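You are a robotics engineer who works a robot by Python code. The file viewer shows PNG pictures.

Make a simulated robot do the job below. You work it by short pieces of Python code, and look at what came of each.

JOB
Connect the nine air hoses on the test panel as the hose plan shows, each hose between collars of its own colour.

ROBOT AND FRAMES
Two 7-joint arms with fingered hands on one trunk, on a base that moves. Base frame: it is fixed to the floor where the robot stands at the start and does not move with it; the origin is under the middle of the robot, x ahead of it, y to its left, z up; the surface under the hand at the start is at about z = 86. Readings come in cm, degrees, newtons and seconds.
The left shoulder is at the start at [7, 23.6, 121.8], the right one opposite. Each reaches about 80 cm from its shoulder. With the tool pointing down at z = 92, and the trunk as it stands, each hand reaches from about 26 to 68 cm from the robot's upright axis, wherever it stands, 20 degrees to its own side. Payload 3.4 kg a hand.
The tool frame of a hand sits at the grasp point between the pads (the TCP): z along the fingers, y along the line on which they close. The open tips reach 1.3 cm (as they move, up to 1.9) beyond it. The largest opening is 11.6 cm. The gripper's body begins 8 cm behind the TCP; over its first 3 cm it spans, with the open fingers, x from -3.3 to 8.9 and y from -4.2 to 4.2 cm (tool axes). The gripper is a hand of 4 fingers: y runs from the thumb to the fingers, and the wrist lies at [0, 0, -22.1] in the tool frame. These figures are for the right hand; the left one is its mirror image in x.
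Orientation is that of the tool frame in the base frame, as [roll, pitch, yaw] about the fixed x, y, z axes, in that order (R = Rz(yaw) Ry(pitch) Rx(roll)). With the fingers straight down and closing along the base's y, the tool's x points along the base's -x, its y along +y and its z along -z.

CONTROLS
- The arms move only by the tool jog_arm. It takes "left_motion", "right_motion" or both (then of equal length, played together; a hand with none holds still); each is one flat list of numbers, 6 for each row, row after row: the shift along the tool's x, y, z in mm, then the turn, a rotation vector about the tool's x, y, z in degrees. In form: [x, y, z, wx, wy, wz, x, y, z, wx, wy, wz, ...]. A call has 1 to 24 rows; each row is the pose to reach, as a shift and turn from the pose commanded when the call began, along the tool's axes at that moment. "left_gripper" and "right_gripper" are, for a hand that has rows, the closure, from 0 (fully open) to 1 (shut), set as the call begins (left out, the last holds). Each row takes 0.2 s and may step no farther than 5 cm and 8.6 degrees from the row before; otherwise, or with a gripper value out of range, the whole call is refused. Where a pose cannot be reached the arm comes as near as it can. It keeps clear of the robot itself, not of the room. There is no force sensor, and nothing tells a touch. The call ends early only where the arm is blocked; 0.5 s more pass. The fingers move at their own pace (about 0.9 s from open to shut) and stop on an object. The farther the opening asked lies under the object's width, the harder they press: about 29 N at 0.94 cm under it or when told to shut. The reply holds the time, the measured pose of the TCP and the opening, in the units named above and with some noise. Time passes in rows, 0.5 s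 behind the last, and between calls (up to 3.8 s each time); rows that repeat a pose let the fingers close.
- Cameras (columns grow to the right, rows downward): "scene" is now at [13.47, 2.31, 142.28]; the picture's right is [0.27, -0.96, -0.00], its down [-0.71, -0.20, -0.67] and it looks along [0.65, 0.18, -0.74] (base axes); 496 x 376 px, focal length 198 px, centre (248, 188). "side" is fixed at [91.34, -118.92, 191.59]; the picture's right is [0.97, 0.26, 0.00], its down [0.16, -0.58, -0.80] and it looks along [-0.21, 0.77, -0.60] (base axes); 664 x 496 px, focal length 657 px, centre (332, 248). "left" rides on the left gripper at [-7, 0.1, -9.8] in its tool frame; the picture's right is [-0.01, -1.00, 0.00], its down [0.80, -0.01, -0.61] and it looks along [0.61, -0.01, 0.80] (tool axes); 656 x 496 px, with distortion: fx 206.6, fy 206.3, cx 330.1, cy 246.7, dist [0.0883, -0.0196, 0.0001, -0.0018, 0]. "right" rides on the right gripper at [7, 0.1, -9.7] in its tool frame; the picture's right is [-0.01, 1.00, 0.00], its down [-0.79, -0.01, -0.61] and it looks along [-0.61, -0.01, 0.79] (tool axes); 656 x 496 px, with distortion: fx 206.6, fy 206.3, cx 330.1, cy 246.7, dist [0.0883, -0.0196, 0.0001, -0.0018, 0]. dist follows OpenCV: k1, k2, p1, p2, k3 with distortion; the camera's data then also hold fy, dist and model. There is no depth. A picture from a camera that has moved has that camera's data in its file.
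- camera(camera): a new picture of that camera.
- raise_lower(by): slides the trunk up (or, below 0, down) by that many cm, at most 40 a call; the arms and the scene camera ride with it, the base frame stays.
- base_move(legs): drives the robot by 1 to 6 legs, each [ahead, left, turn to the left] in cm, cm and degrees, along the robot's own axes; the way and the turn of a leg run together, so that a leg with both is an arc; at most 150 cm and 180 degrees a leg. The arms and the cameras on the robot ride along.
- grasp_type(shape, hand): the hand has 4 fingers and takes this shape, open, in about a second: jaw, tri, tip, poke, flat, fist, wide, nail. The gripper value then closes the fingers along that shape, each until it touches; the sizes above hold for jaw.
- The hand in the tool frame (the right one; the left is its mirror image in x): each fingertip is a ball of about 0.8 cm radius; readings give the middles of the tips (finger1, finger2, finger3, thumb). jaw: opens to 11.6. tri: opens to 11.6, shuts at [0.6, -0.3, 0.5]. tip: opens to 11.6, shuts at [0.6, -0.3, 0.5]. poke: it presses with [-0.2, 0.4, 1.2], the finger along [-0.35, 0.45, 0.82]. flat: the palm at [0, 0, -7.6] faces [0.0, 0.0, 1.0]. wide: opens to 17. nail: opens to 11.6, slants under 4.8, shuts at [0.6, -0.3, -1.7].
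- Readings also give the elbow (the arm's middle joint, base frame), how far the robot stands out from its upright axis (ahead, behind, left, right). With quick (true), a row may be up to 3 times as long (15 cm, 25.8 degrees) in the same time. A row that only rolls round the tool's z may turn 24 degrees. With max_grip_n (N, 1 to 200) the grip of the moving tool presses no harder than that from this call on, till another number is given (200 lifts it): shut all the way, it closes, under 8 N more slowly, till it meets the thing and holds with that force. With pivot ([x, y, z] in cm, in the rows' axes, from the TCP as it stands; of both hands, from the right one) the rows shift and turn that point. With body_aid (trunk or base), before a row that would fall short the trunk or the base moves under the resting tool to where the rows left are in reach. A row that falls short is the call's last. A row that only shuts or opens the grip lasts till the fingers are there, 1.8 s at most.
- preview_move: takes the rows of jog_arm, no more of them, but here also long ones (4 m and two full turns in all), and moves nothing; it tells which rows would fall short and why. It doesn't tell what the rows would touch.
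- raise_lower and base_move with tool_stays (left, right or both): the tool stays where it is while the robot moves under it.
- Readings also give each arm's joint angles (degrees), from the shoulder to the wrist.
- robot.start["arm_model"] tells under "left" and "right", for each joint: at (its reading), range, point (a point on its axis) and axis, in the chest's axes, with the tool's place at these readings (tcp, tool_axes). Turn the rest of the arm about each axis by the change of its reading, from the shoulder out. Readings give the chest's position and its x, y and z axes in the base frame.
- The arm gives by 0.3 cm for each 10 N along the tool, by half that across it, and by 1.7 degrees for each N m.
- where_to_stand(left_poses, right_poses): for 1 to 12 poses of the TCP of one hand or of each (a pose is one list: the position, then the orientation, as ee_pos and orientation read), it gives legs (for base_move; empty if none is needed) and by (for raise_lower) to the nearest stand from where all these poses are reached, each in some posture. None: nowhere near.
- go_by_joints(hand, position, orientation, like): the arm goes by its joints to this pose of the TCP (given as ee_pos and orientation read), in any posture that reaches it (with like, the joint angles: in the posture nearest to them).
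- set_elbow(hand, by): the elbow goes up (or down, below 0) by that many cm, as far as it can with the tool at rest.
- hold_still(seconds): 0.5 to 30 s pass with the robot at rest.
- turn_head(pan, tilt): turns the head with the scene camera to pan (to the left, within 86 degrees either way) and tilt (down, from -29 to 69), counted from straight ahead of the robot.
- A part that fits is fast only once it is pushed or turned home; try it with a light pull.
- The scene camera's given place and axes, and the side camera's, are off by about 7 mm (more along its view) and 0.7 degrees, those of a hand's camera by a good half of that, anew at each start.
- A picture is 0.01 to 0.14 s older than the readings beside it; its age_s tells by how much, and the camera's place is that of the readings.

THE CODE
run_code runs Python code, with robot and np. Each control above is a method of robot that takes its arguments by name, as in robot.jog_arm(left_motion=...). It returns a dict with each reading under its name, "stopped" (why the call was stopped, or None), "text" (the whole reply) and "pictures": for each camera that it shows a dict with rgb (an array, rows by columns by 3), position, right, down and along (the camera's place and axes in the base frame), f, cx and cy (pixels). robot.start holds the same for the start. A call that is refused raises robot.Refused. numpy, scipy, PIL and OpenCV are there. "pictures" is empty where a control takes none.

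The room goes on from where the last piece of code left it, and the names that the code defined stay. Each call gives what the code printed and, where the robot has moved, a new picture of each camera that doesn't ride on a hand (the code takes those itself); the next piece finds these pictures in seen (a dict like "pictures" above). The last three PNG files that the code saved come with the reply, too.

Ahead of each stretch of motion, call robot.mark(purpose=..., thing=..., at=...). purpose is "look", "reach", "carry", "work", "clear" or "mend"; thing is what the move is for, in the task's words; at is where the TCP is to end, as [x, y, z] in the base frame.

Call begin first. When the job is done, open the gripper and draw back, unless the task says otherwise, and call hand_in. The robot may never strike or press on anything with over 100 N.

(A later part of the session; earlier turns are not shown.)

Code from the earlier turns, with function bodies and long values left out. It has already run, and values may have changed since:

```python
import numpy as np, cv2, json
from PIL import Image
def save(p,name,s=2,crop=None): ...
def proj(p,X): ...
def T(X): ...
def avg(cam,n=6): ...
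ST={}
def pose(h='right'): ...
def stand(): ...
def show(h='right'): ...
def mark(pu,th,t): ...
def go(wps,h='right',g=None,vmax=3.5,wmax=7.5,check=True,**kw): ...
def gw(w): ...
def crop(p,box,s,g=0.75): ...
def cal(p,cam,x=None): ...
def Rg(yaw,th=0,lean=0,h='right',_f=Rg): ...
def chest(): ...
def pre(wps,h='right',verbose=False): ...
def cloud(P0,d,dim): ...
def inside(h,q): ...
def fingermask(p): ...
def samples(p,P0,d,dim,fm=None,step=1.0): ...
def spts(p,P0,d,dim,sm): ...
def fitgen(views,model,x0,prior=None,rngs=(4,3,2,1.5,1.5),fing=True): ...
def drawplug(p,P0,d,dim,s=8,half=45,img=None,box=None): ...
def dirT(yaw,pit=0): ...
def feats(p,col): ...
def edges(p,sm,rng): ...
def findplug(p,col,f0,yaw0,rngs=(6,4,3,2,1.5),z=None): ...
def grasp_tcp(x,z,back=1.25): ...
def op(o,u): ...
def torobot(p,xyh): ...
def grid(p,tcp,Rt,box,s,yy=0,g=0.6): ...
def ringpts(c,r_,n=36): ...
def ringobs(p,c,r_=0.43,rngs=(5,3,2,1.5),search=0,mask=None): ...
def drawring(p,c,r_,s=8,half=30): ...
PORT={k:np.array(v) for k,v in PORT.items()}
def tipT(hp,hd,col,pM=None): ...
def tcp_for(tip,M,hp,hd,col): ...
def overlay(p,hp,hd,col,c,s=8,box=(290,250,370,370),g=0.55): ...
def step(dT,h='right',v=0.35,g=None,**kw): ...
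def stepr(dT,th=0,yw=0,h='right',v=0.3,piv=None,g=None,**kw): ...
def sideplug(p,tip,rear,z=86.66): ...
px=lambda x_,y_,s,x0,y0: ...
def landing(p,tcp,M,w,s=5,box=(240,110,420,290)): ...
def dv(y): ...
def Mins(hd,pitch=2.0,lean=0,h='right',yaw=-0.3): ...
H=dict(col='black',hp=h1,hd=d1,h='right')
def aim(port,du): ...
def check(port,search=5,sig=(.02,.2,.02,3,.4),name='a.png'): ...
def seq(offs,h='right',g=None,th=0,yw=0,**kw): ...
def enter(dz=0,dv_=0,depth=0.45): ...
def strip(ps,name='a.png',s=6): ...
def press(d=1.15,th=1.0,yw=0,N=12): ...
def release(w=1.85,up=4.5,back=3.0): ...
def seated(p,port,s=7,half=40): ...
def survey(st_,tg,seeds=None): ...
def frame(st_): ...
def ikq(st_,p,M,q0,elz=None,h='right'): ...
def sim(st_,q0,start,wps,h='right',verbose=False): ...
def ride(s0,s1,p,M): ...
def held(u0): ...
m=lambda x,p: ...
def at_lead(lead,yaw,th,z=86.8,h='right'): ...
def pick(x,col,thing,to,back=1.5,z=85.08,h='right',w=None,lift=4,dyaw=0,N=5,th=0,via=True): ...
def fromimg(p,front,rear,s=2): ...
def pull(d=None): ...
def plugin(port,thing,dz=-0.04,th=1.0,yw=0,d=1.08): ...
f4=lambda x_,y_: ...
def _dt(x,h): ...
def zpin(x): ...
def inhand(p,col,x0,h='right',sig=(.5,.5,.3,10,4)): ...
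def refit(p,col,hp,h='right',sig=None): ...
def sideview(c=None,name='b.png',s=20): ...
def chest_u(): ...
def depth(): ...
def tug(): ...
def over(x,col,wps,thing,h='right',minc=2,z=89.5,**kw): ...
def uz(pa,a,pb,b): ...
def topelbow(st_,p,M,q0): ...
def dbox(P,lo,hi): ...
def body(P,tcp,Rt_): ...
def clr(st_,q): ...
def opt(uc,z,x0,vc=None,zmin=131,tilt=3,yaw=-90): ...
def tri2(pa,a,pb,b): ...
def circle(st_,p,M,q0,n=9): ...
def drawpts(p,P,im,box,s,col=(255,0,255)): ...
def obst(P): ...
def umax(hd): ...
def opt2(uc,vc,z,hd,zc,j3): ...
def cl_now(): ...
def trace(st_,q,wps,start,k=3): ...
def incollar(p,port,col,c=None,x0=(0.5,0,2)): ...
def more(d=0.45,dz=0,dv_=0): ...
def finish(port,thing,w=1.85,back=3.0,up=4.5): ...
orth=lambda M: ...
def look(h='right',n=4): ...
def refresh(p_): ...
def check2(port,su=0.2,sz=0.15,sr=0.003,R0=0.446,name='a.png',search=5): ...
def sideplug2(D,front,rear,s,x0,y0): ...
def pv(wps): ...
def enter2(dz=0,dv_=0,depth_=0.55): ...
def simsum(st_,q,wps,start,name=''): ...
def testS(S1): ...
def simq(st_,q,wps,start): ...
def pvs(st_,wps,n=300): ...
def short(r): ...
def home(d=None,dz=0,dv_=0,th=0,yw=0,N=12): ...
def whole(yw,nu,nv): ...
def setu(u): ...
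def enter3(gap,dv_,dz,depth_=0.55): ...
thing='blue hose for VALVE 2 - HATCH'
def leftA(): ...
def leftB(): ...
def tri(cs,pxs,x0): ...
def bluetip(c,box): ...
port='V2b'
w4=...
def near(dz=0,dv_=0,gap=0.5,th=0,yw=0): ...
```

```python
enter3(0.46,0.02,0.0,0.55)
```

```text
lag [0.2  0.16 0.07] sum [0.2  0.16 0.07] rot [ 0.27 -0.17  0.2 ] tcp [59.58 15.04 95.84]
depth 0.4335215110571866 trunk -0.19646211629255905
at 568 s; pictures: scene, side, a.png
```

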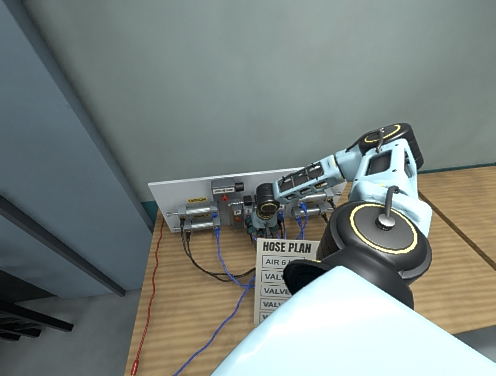

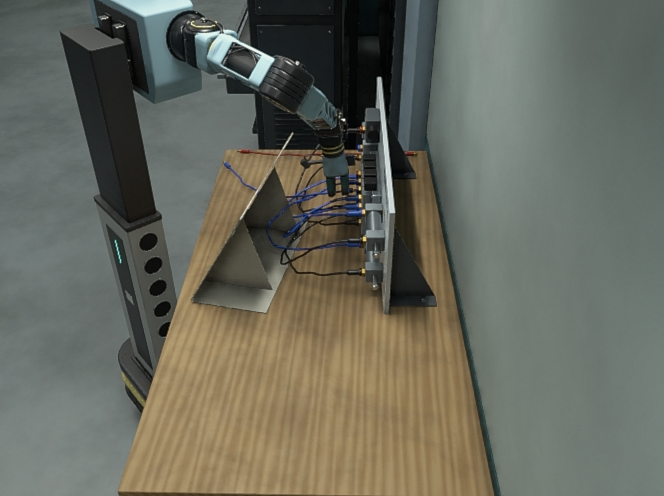

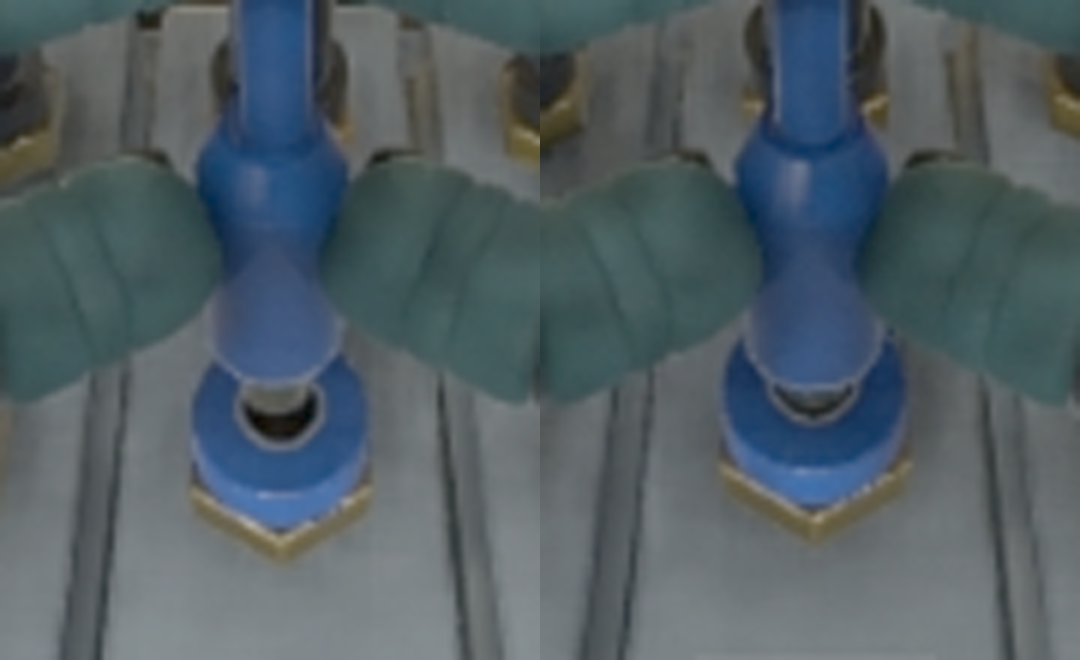

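```python
home(d=1.5,dz=0.03)
```

```text
lag [ 0.4  -0.1  -0.17] sum [ 0.61  0.06 -0.1 ] rot [ 0.01 -0.36  0.05] tcp [60.77 15.25 96.06]
depth 1.52 trunk -0.61
at 569 s; pictures: scene, side, a.png
```

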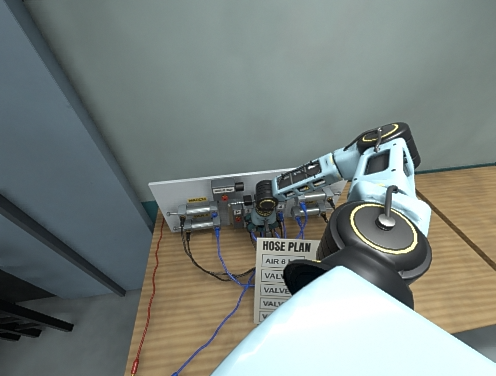

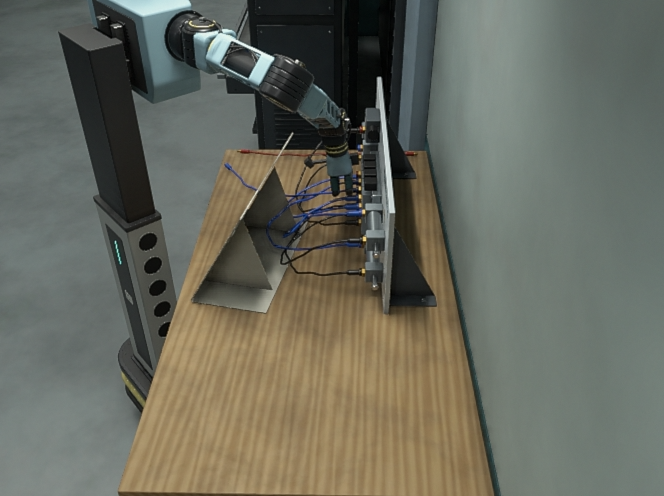

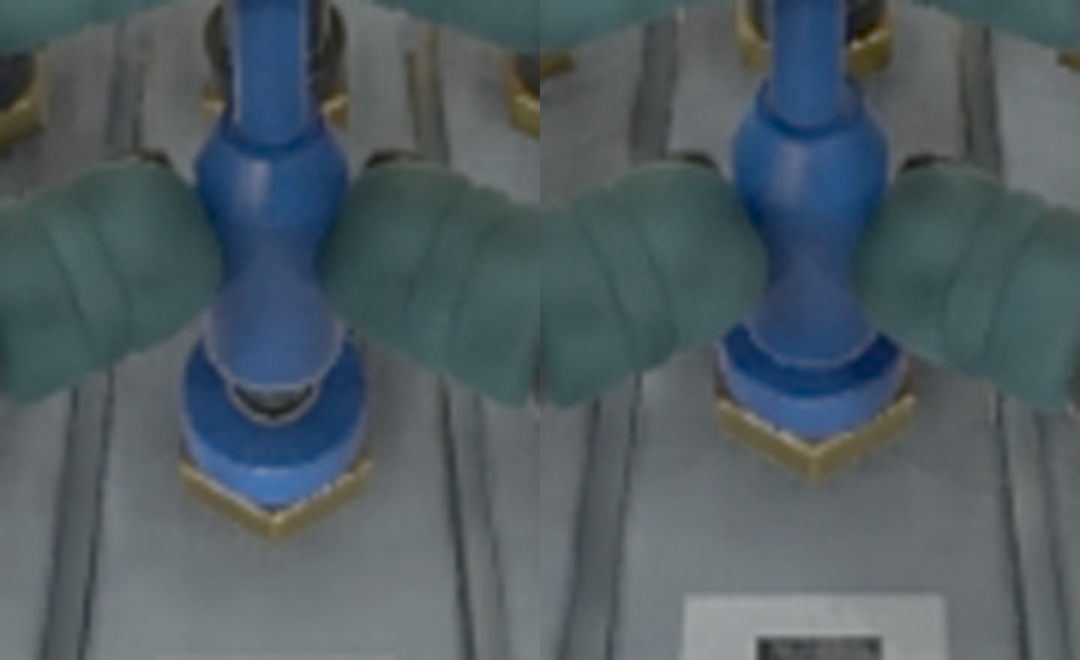

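```python
ok=finish(port,thing,w=1.8,back=1.2,up=4.0); print(cl_now())
if not ok: strip([H['v2'],H['v3']])
```

```text
lag [-1.07 -0.05 -0.11] sum [-0.47  0.01 -0.21] rot [-0.16  0.14 -0.01] tcp [60.2  15.23 96.13]
gave 0.46 trunk 0.14
False
{'panel': 2.0, 'gus': 27.9, 'wall': 26.5, 'sign': 5.3}
at 570 s; pictures: scene, side, a.png
```

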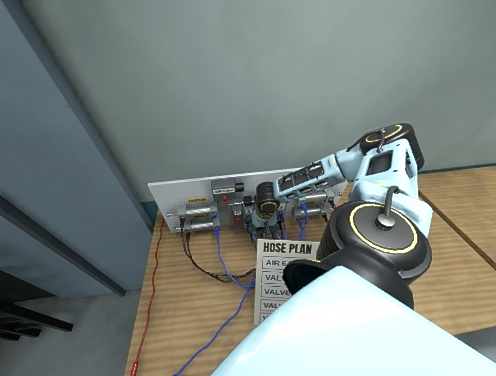

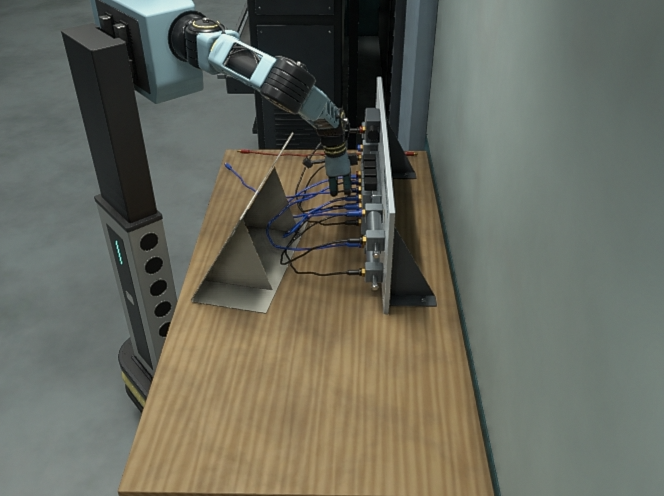

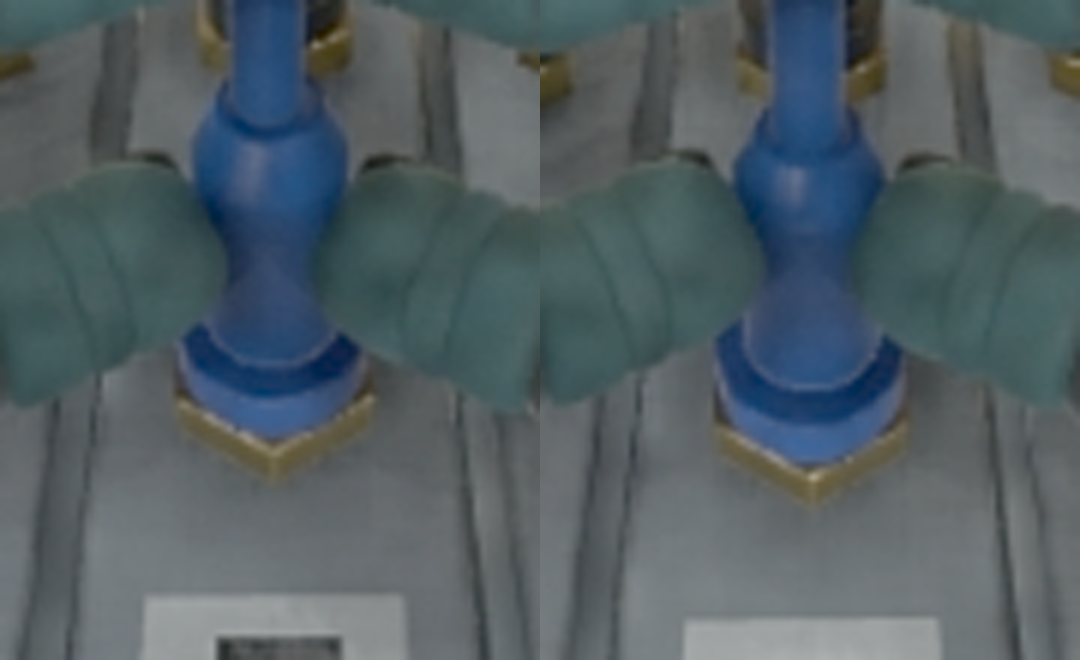

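```python
mark('clear',thing,T(pose()[0])+[-1,0,4]); release(w=1.8,back=1.0,up=4.0); show(); print(cl_now())
D=cal(avg('side',10),'side')
Image.fromarray(np.hstack([cv2.resize(seated(H['v4'],port),(700,700)),crop(D,(210,140,280,210),10,0.7)])).save('a.png'); save(H['v4'],'b.png')
```

```text
t 572.1 right tcp(T) [59.03 15.09 99.86] w 1.83 q [  89.   96. -124.  123.   59.  -59.  -10.] el [ 46.  -9. 137.] stand [  7.5  24.9  40.7 138.8]
{'panel': 3.1, 'gus': 28.3, 'wall': 27.6, 'sign': 3.9}
at 572 s; pictures: scene, side, a.png, b.png
```

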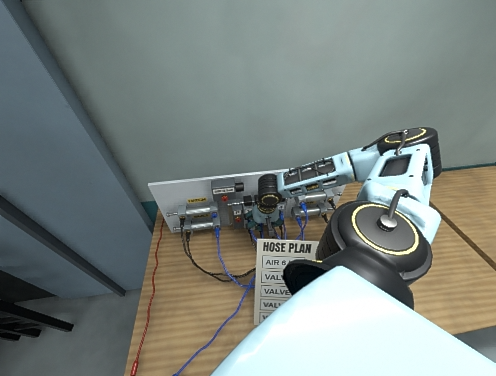

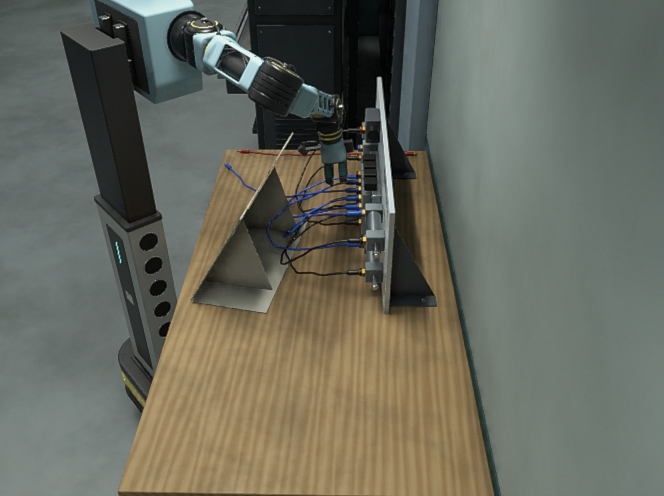

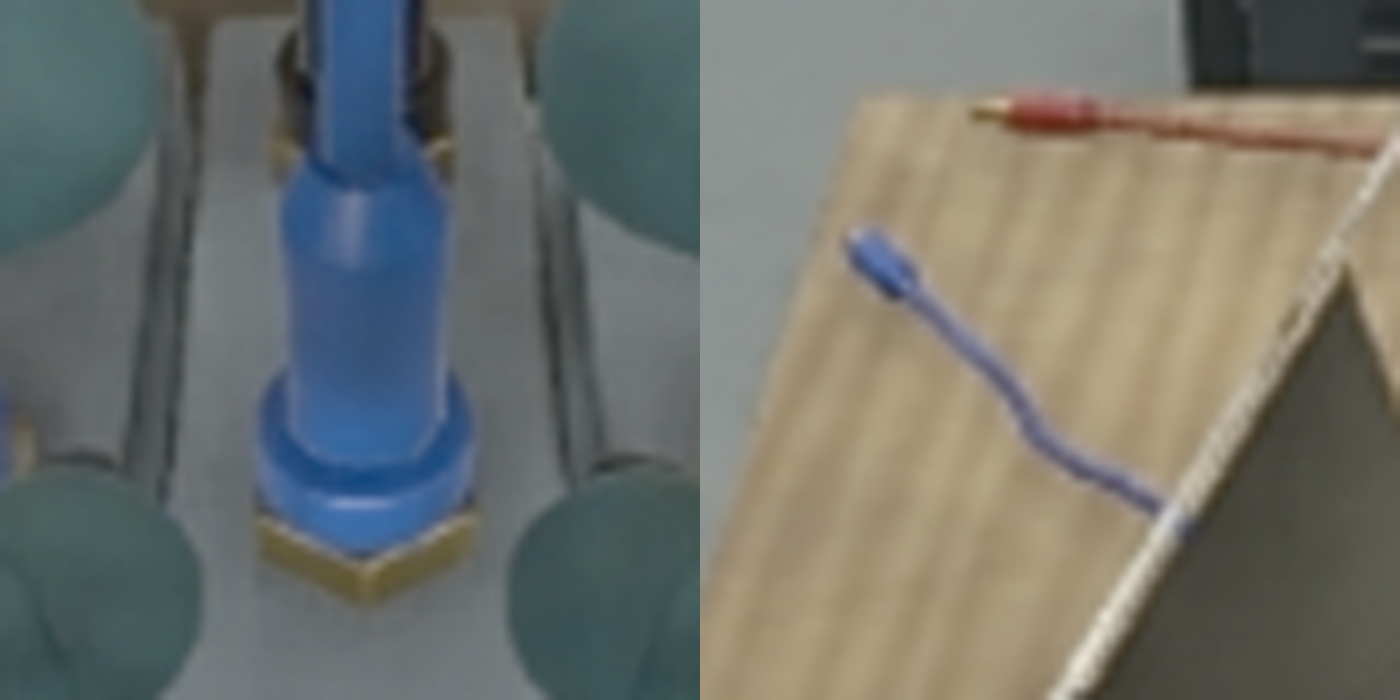

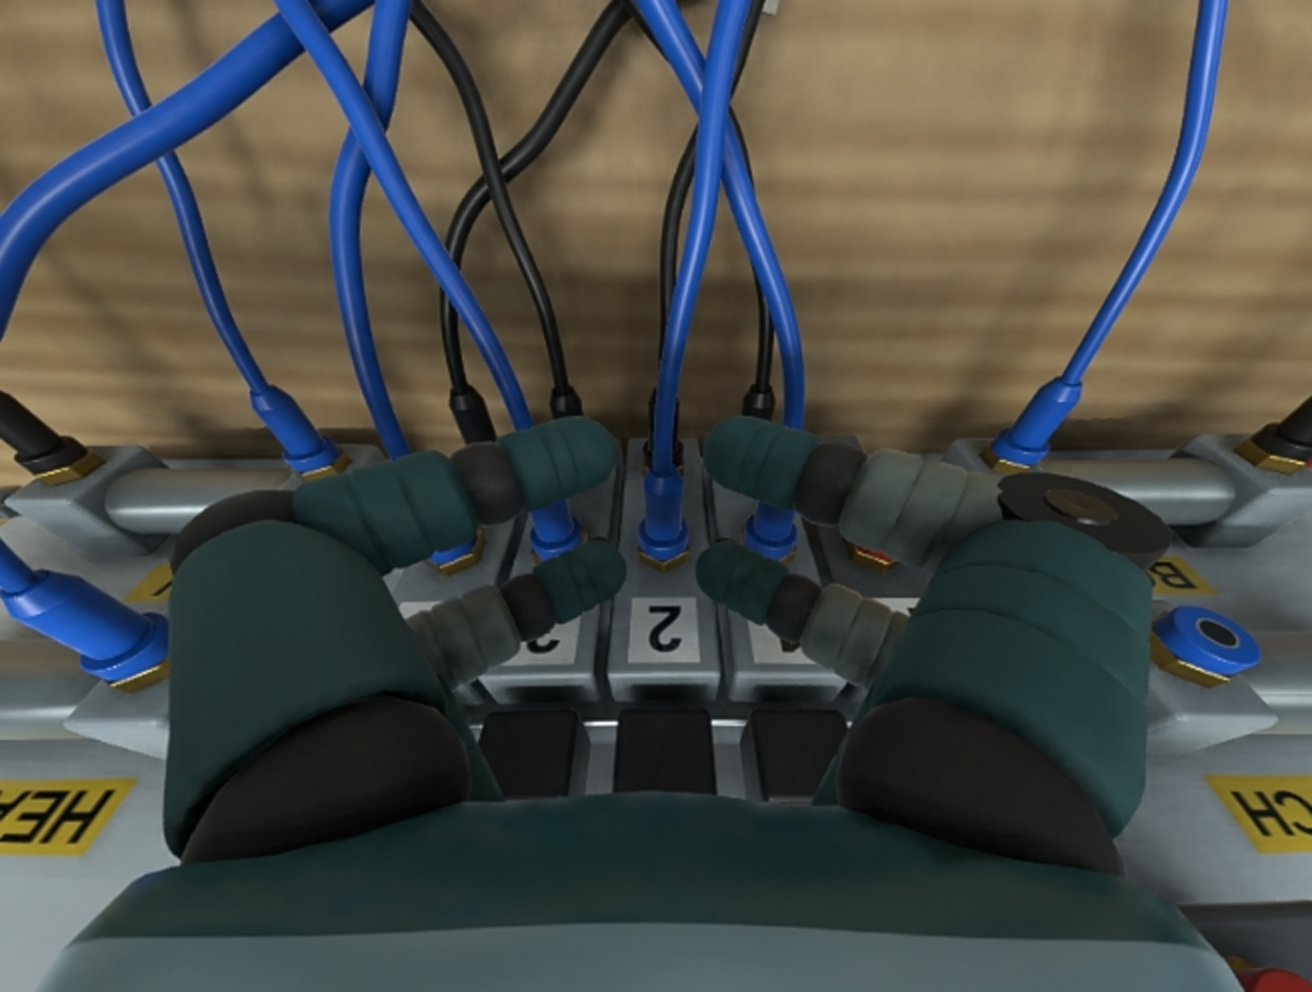

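```python
x=sideplug2(D,(162,243),(208,290),10,210,140); print(x)
wr=[([59.2,15.5,104],Rg(-3,4)),([58.3,21,110],Rg(0,1)),([54,31,111],Rg(30)),([44,39,106],Rg(78)),([32,43.5,96],Rg(x[2]-10))]
wd=[(grasp_tcp(x,89.5,1.5),Rg(x[2])),(grasp_tcp(x,84.95,1.6),Rg(x[2]))]
wc=[(grasp_tcp(x,89,1.6),Rg(x[2])),([32,46,98],Rg(110)),([46,43,108],Rg(60)),([55,34,106],Rg(10,3)),([61,32.25,100],Rg(0,6))]
s_=short(pvs(stand(),wr+wd+wc)); print(s_)
q1,e1=simsum(stand(),np.array(ST['right_joint angles']),wr+wd,pose(),'reach')
```

```text
[ 22.41  48.47 122.33]
OK
reach {'err': 0.0, 'panel': 2.0, 'gus': 21.7, 'wall': 26.1, 'sign': 3.3} lim [ 71.  20.  22.  19.  78.  36. 105.] j6 57.0 q [  62.   -3. -125.   84.   60.  -57.  -67.] el [ 43.  29. 125.]
at 572 s; pictures: scene, side
```

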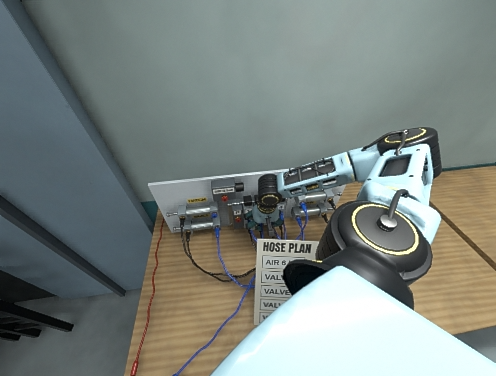

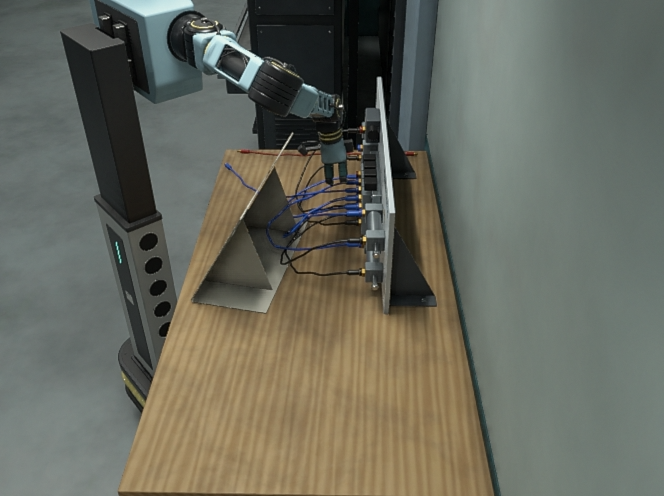

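```python
x=over(x,'blue',wr,thing,minc=0.5,g=gw(1.9),max_grip_n=200); print(cl_now())
```

```text
(array([8.51, 9.95]), array([  62.,   -2., -125.,   85.,   60.,  -58.,  -67.]), np.float64(0.0))
t 578.2 right tcp(T) [24.46 45.76 89.44] w 1.83 q [  66.    1. -121.   94.   60.  -64.  -65.] el [ 45.  29. 126.] stand [  7.5  24.9  40.7 138.9]
plug [ 22.43  48.39 125.01] rms 0.21
{'panel': 16.5, 'gus': 29.2, 'wall': 36.7, 'sign': 9.7}
at 578 s; pictures: scene, side, a.png
```

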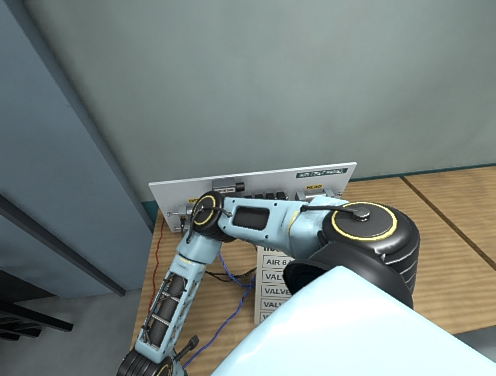

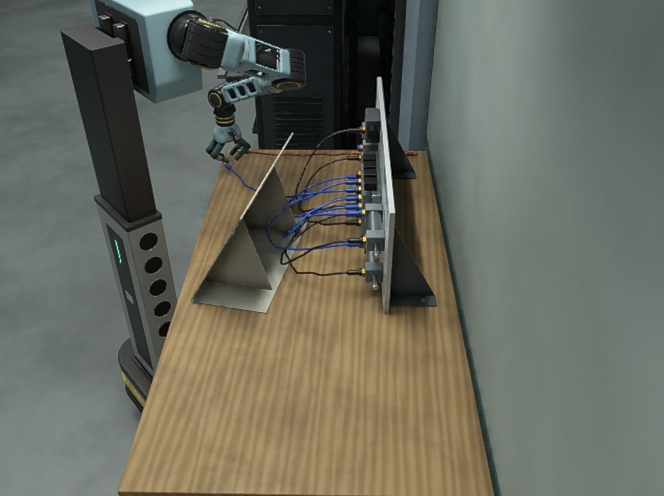

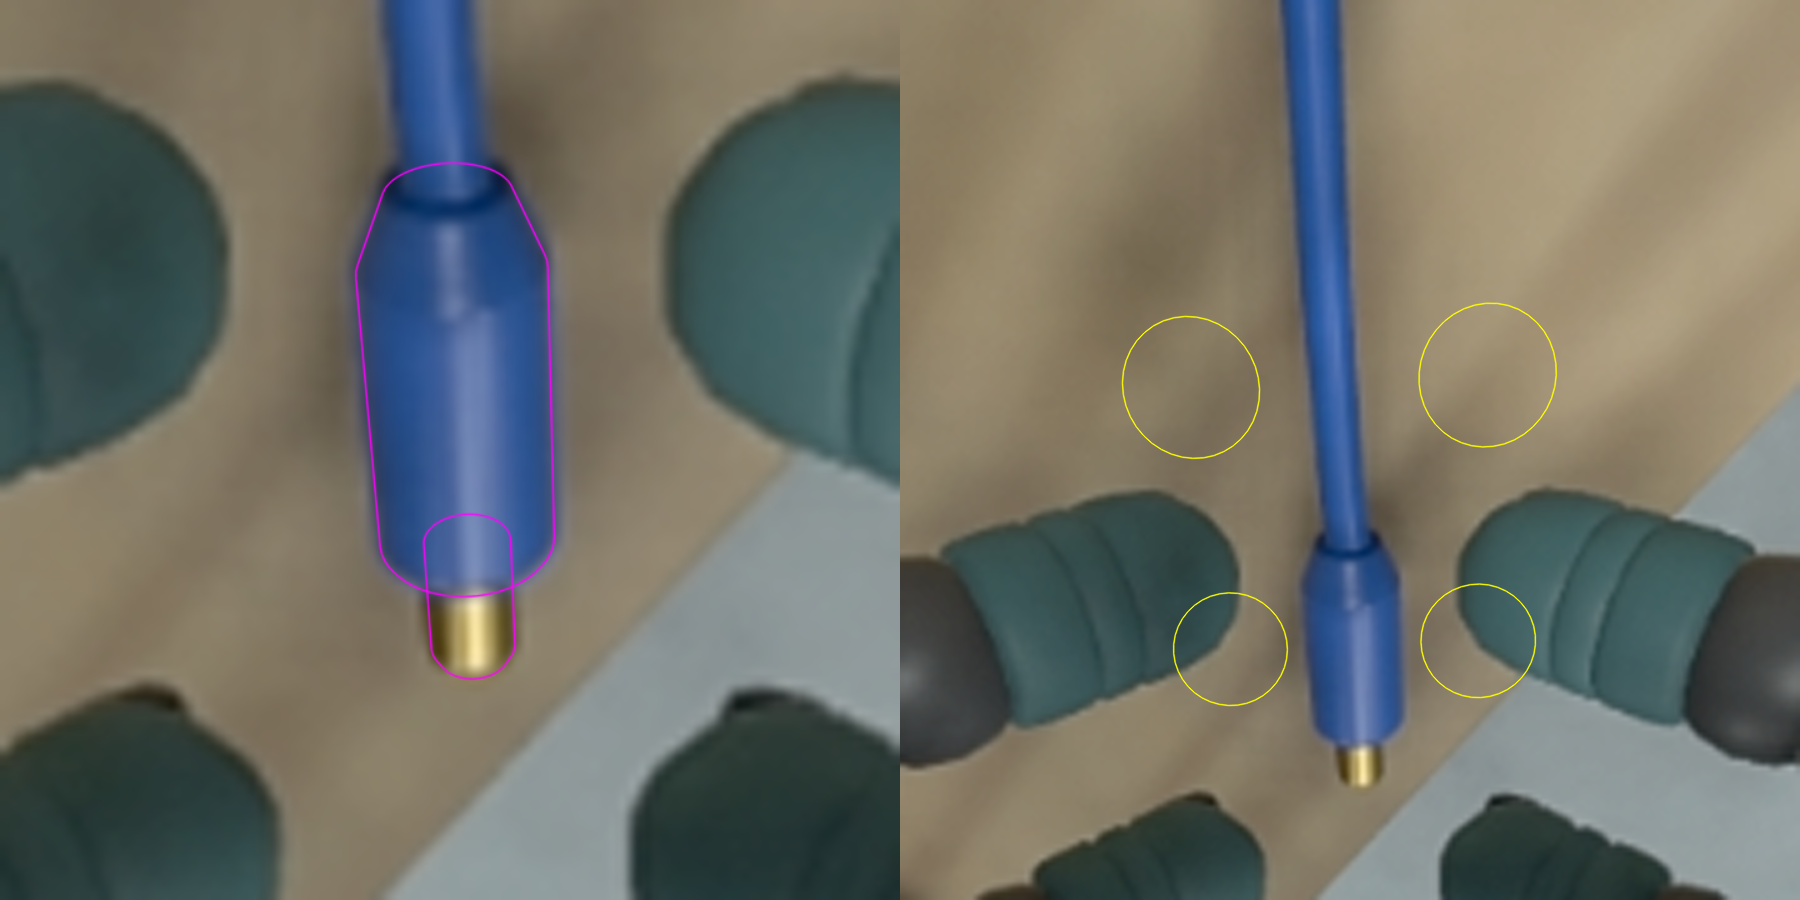

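```python
pick(x,'blue',thing,PORT['HATCHb']+[-4.5,0,-1.6],back=1.65,z=84.95); show()
```

```text
down err [-0.19  0.12  0.29]
[[1.91, 0.85, -1.64], [-1.86, 1.4, -1.74], [-1.84, -1.35, -1.7], [1.86, -0.85, -1.67]]
[[1.91, 0.85, -1.64], [-1.83, 1.33, -1.82], [-1.88, -1.29, -1.83], [1.9, -0.78, -1.73]]
inhand [-3.45  0.06 -1.47 -1.99 -2.09] rms 0.32
t 583.1 right tcp(T) [24.23 45.56 88.8 ] w 0.39 q [  66.    1. -122.   94.   60.  -63.  -67.] el [ 45.  29. 126.] stand [  7.5  24.9  40.7 138.9]
at 583 s; pictures: scene, side, a.png
```

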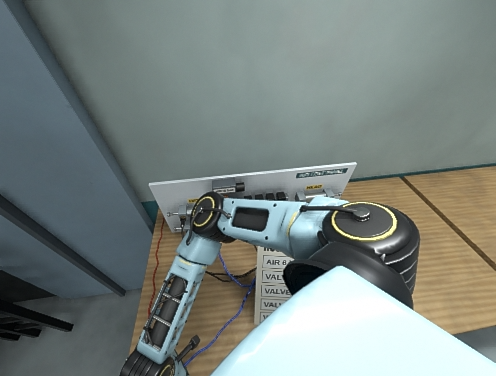

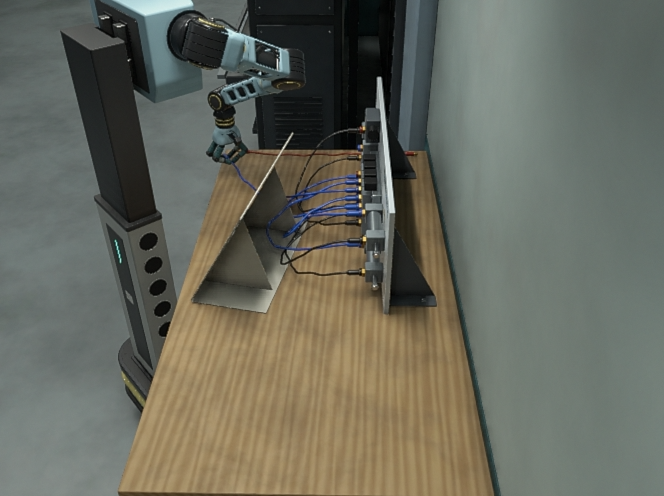

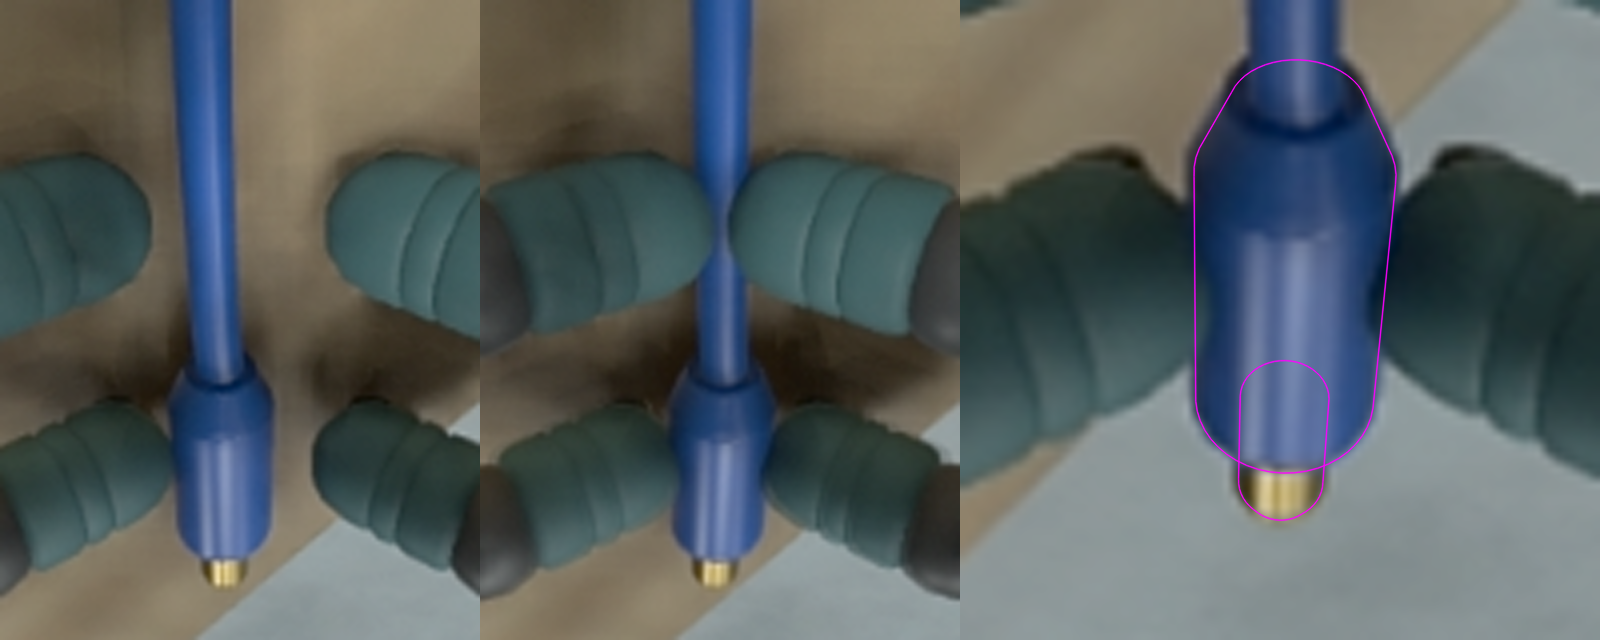

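```python
port='HATCHb'; mark('carry',thing,PORT[port]+[-6,0,-1.8])
wc=[([32,46,98],Rg(108)),([45,43,107],Rg(60)),([53.5,35.5,106],Rg(15,3)),([56,32.6,103],Rg(2,5))]
simsum(stand(),np.array(ST['right_joint angles']),wc,pose(),'carry')
r=go(wc,vmax=3.2); show()
p=look(); hp,hd,i1=inhand(p,'blue',H['hp']); save(p,'b.png'); H['hp'],H['hd']=hp,hd; H['M']=Mins(hd,2.0)
```

```text
carry {'err': 0.0, 'panel': 5.3, 'gus': 16.5, 'wall': 26.6, 'sign': 10.1} lim [ 84.  26.  27.  29.  83.  39. 105.] j6 64.0 q [  82.   62. -107.  114.   71.  -71.    6.] el [ 54.   4. 136.]
t 588.3 right tcp(T) [ 55.86  32.64 103.37] w 0.38 q [  84.   63. -108.  116.   71.  -71.    7.] el [ 54.   4. 136.] stand [  7.5  24.9  40.7 138.8]
inhand [-3.37  0.06 -1.44 -1.44 -3.43] rms 0.32
hand yaw,tilt [1.14 5.43]
at 588 s; pictures: scene, side, b.png
```

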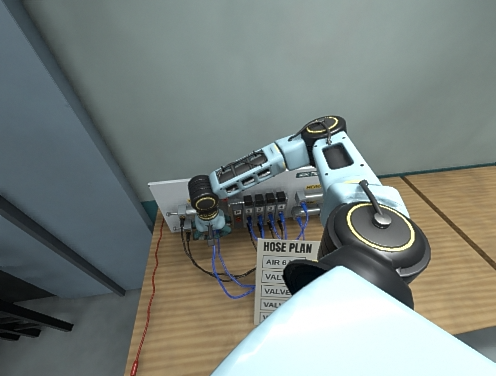

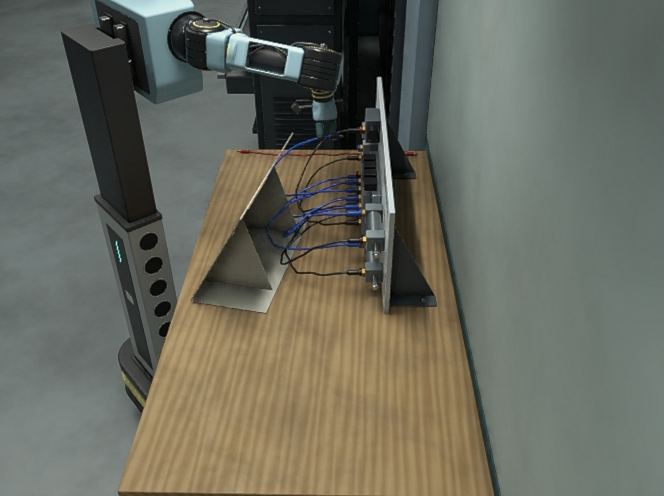

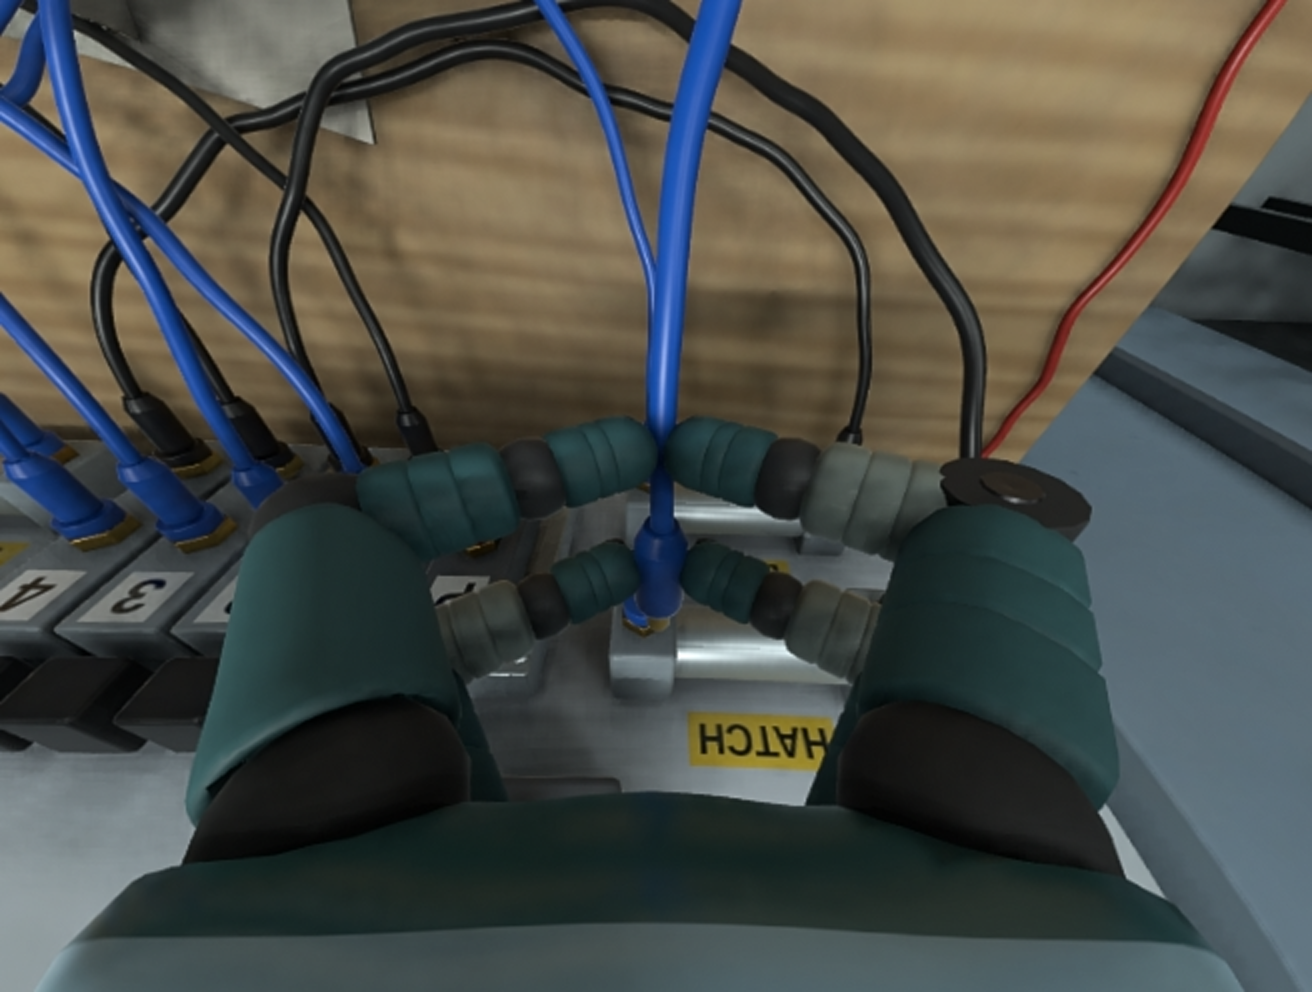

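```python
H['M']=Mins(hd,2.3)
r=go([(aim(port,-2.2)+[0,0,0.8],H['M']),(aim(port,-1.6),H['M'])],vmax=2.0); show(); check2(port); sideview()
```

```text
hand yaw,tilt [1.14 5.73]
t 589.6 right tcp(T) [58.49 32.01 99.68] w 0.38 q [  80.   62. -109.  109.   69.  -66.    4.] el [ 54.   4. 135.] stand [  7.5  24.9  40.7 138.8]
inhand [-3.38  0.06 -1.45 -1.34 -3.18] rms 0.27
ring at fixed u [ 64.5   32.24 101.48] r 0.449 w 1.0 -> ring [ 64.4   32.24 101.53] tip-ring [-1.57 -0.08 -0.06] dir [ 1.   -0.    0.05]
at 590 s; pictures: scene, side, a.png, b.png
```

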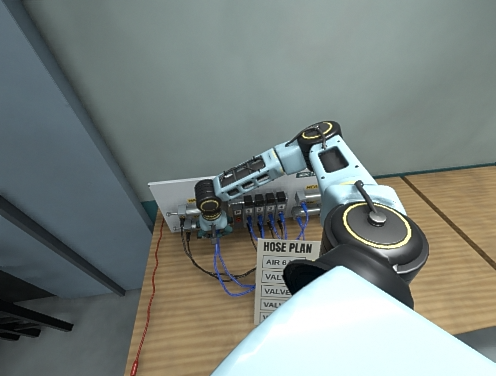

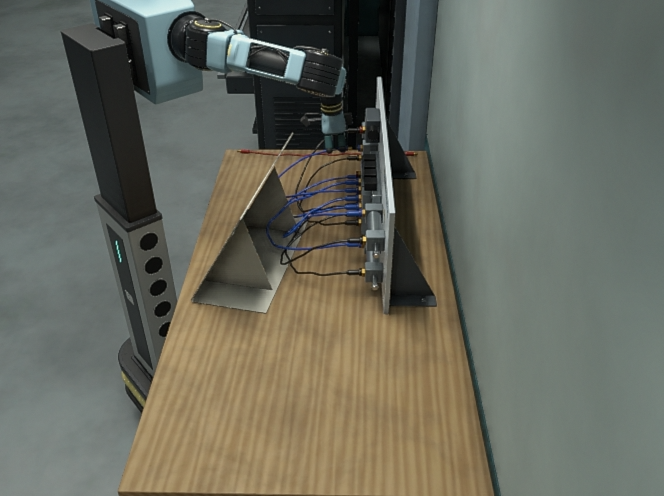

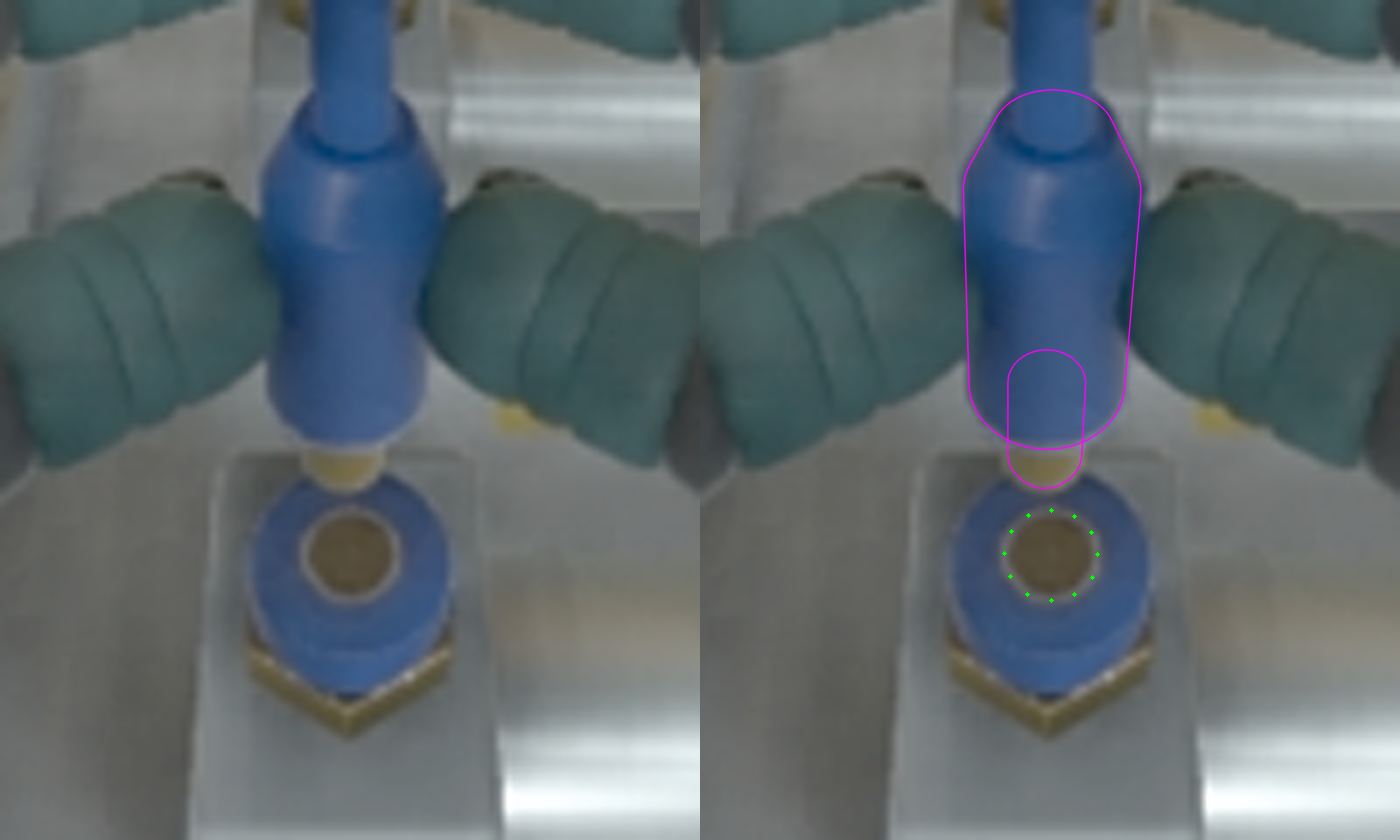

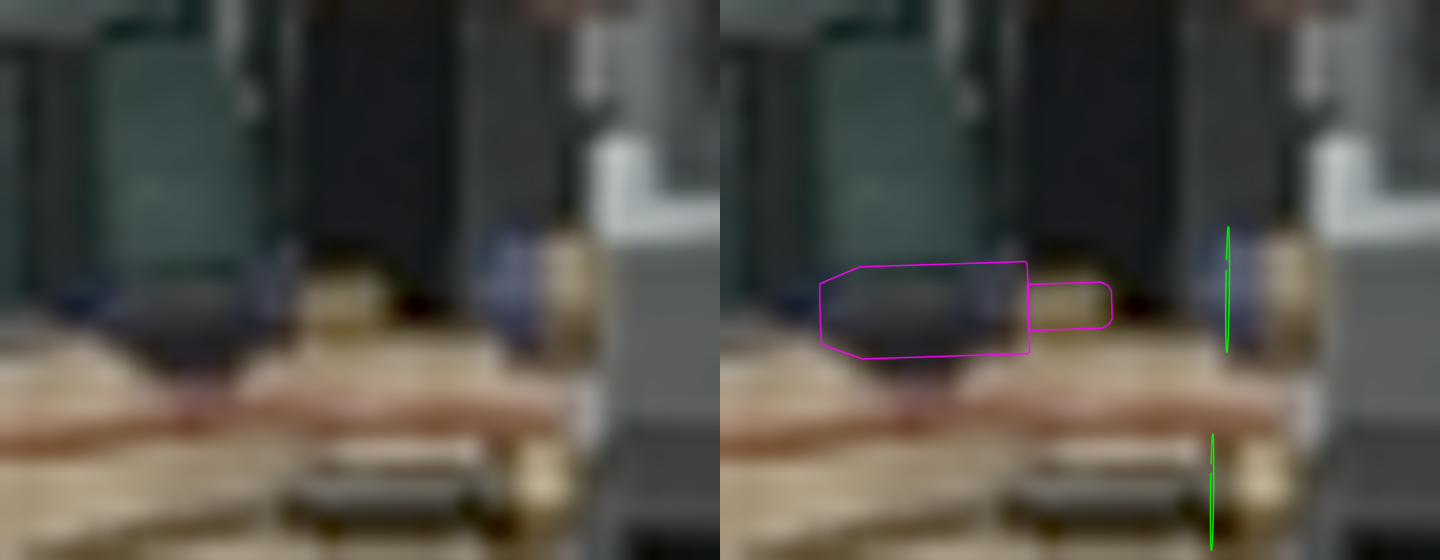

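```python
setu(64.45); mark('work',thing,aim(port,1.2)); near(dz=0.0,gap=0.42); sideview()
```

```text
ring [ 64.45  32.24 101.5 ]
lag [-0.07  0.08  0.04] sum [-0.54  0.09 -0.16] rot [-0.1  -0.07  0.01] tcp [59.67 32.06 99.62]
ring [ 64.45  32.22 101.72] r 0.44 w 0.56 tip-ring [-0.25 -0.03 -0.11] dir [ 1.   -0.    0.05]
at 591 s; pictures: scene, side, a.png, b.png
```

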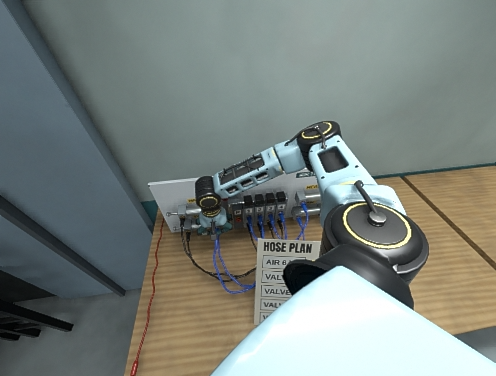

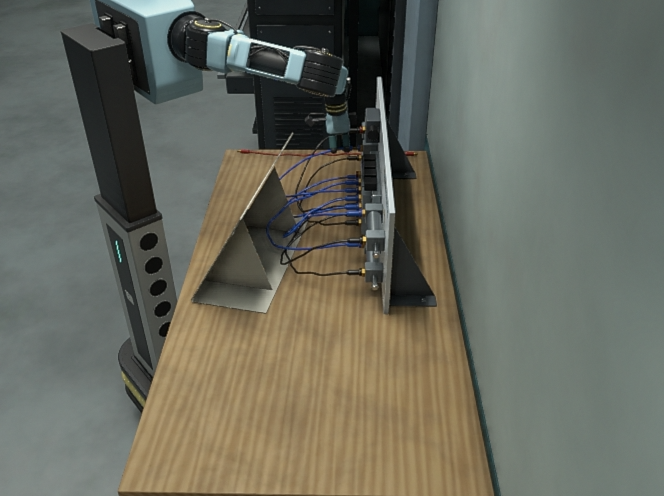

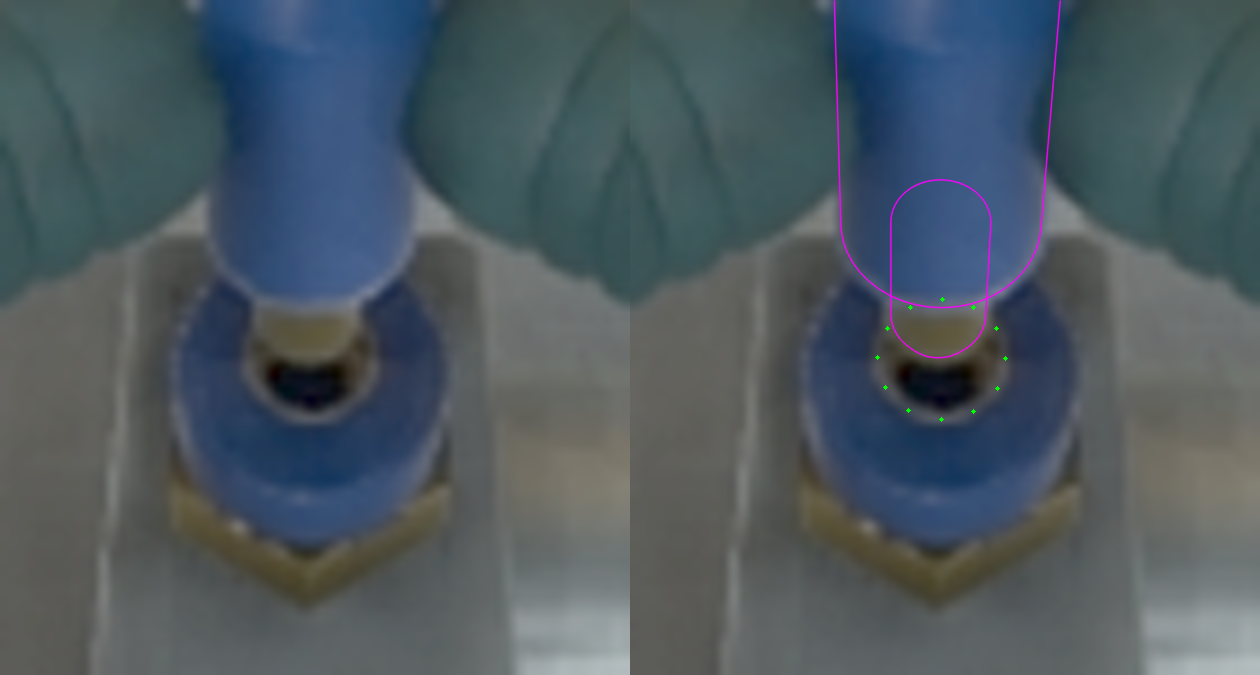

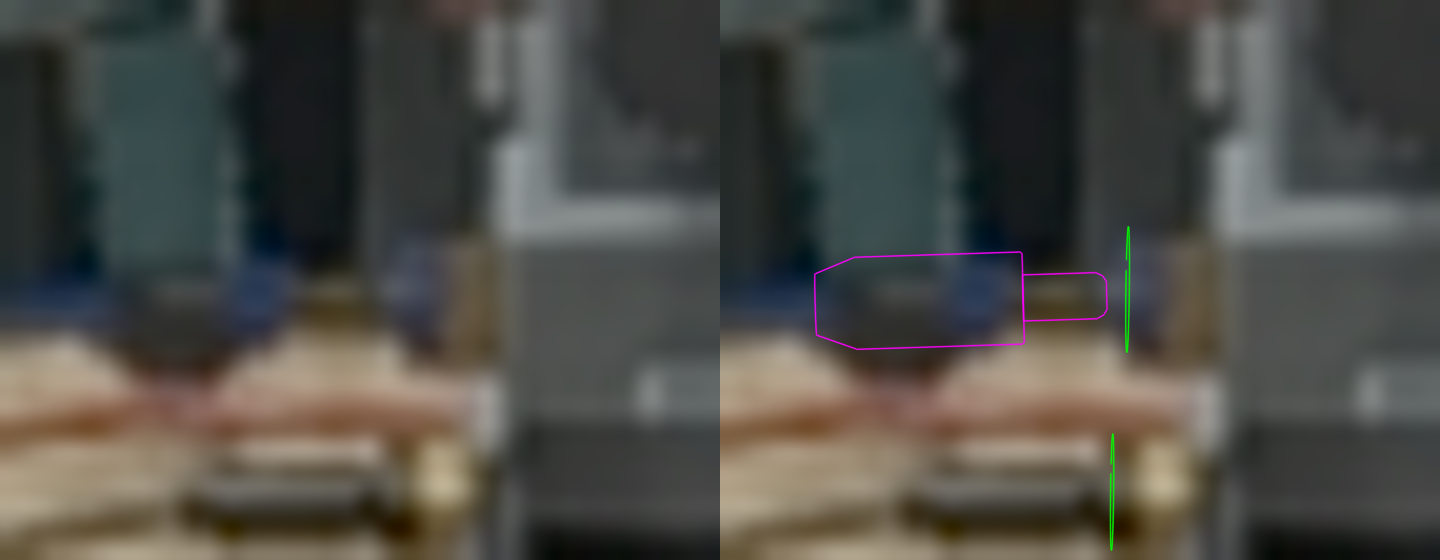

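```python
enter3(0.36,0.02,0.05,0.55)
```

```text
lag [ 0.29  0.06 -0.05] sum [ 0.29  0.06 -0.05] rot [-0.06 -0.13  0.03] tcp [60.39 32.04 99.86]
depth 0.28095571760441373 trunk -0.15999302038090946
at 592 s; pictures: scene, side, a.png
```

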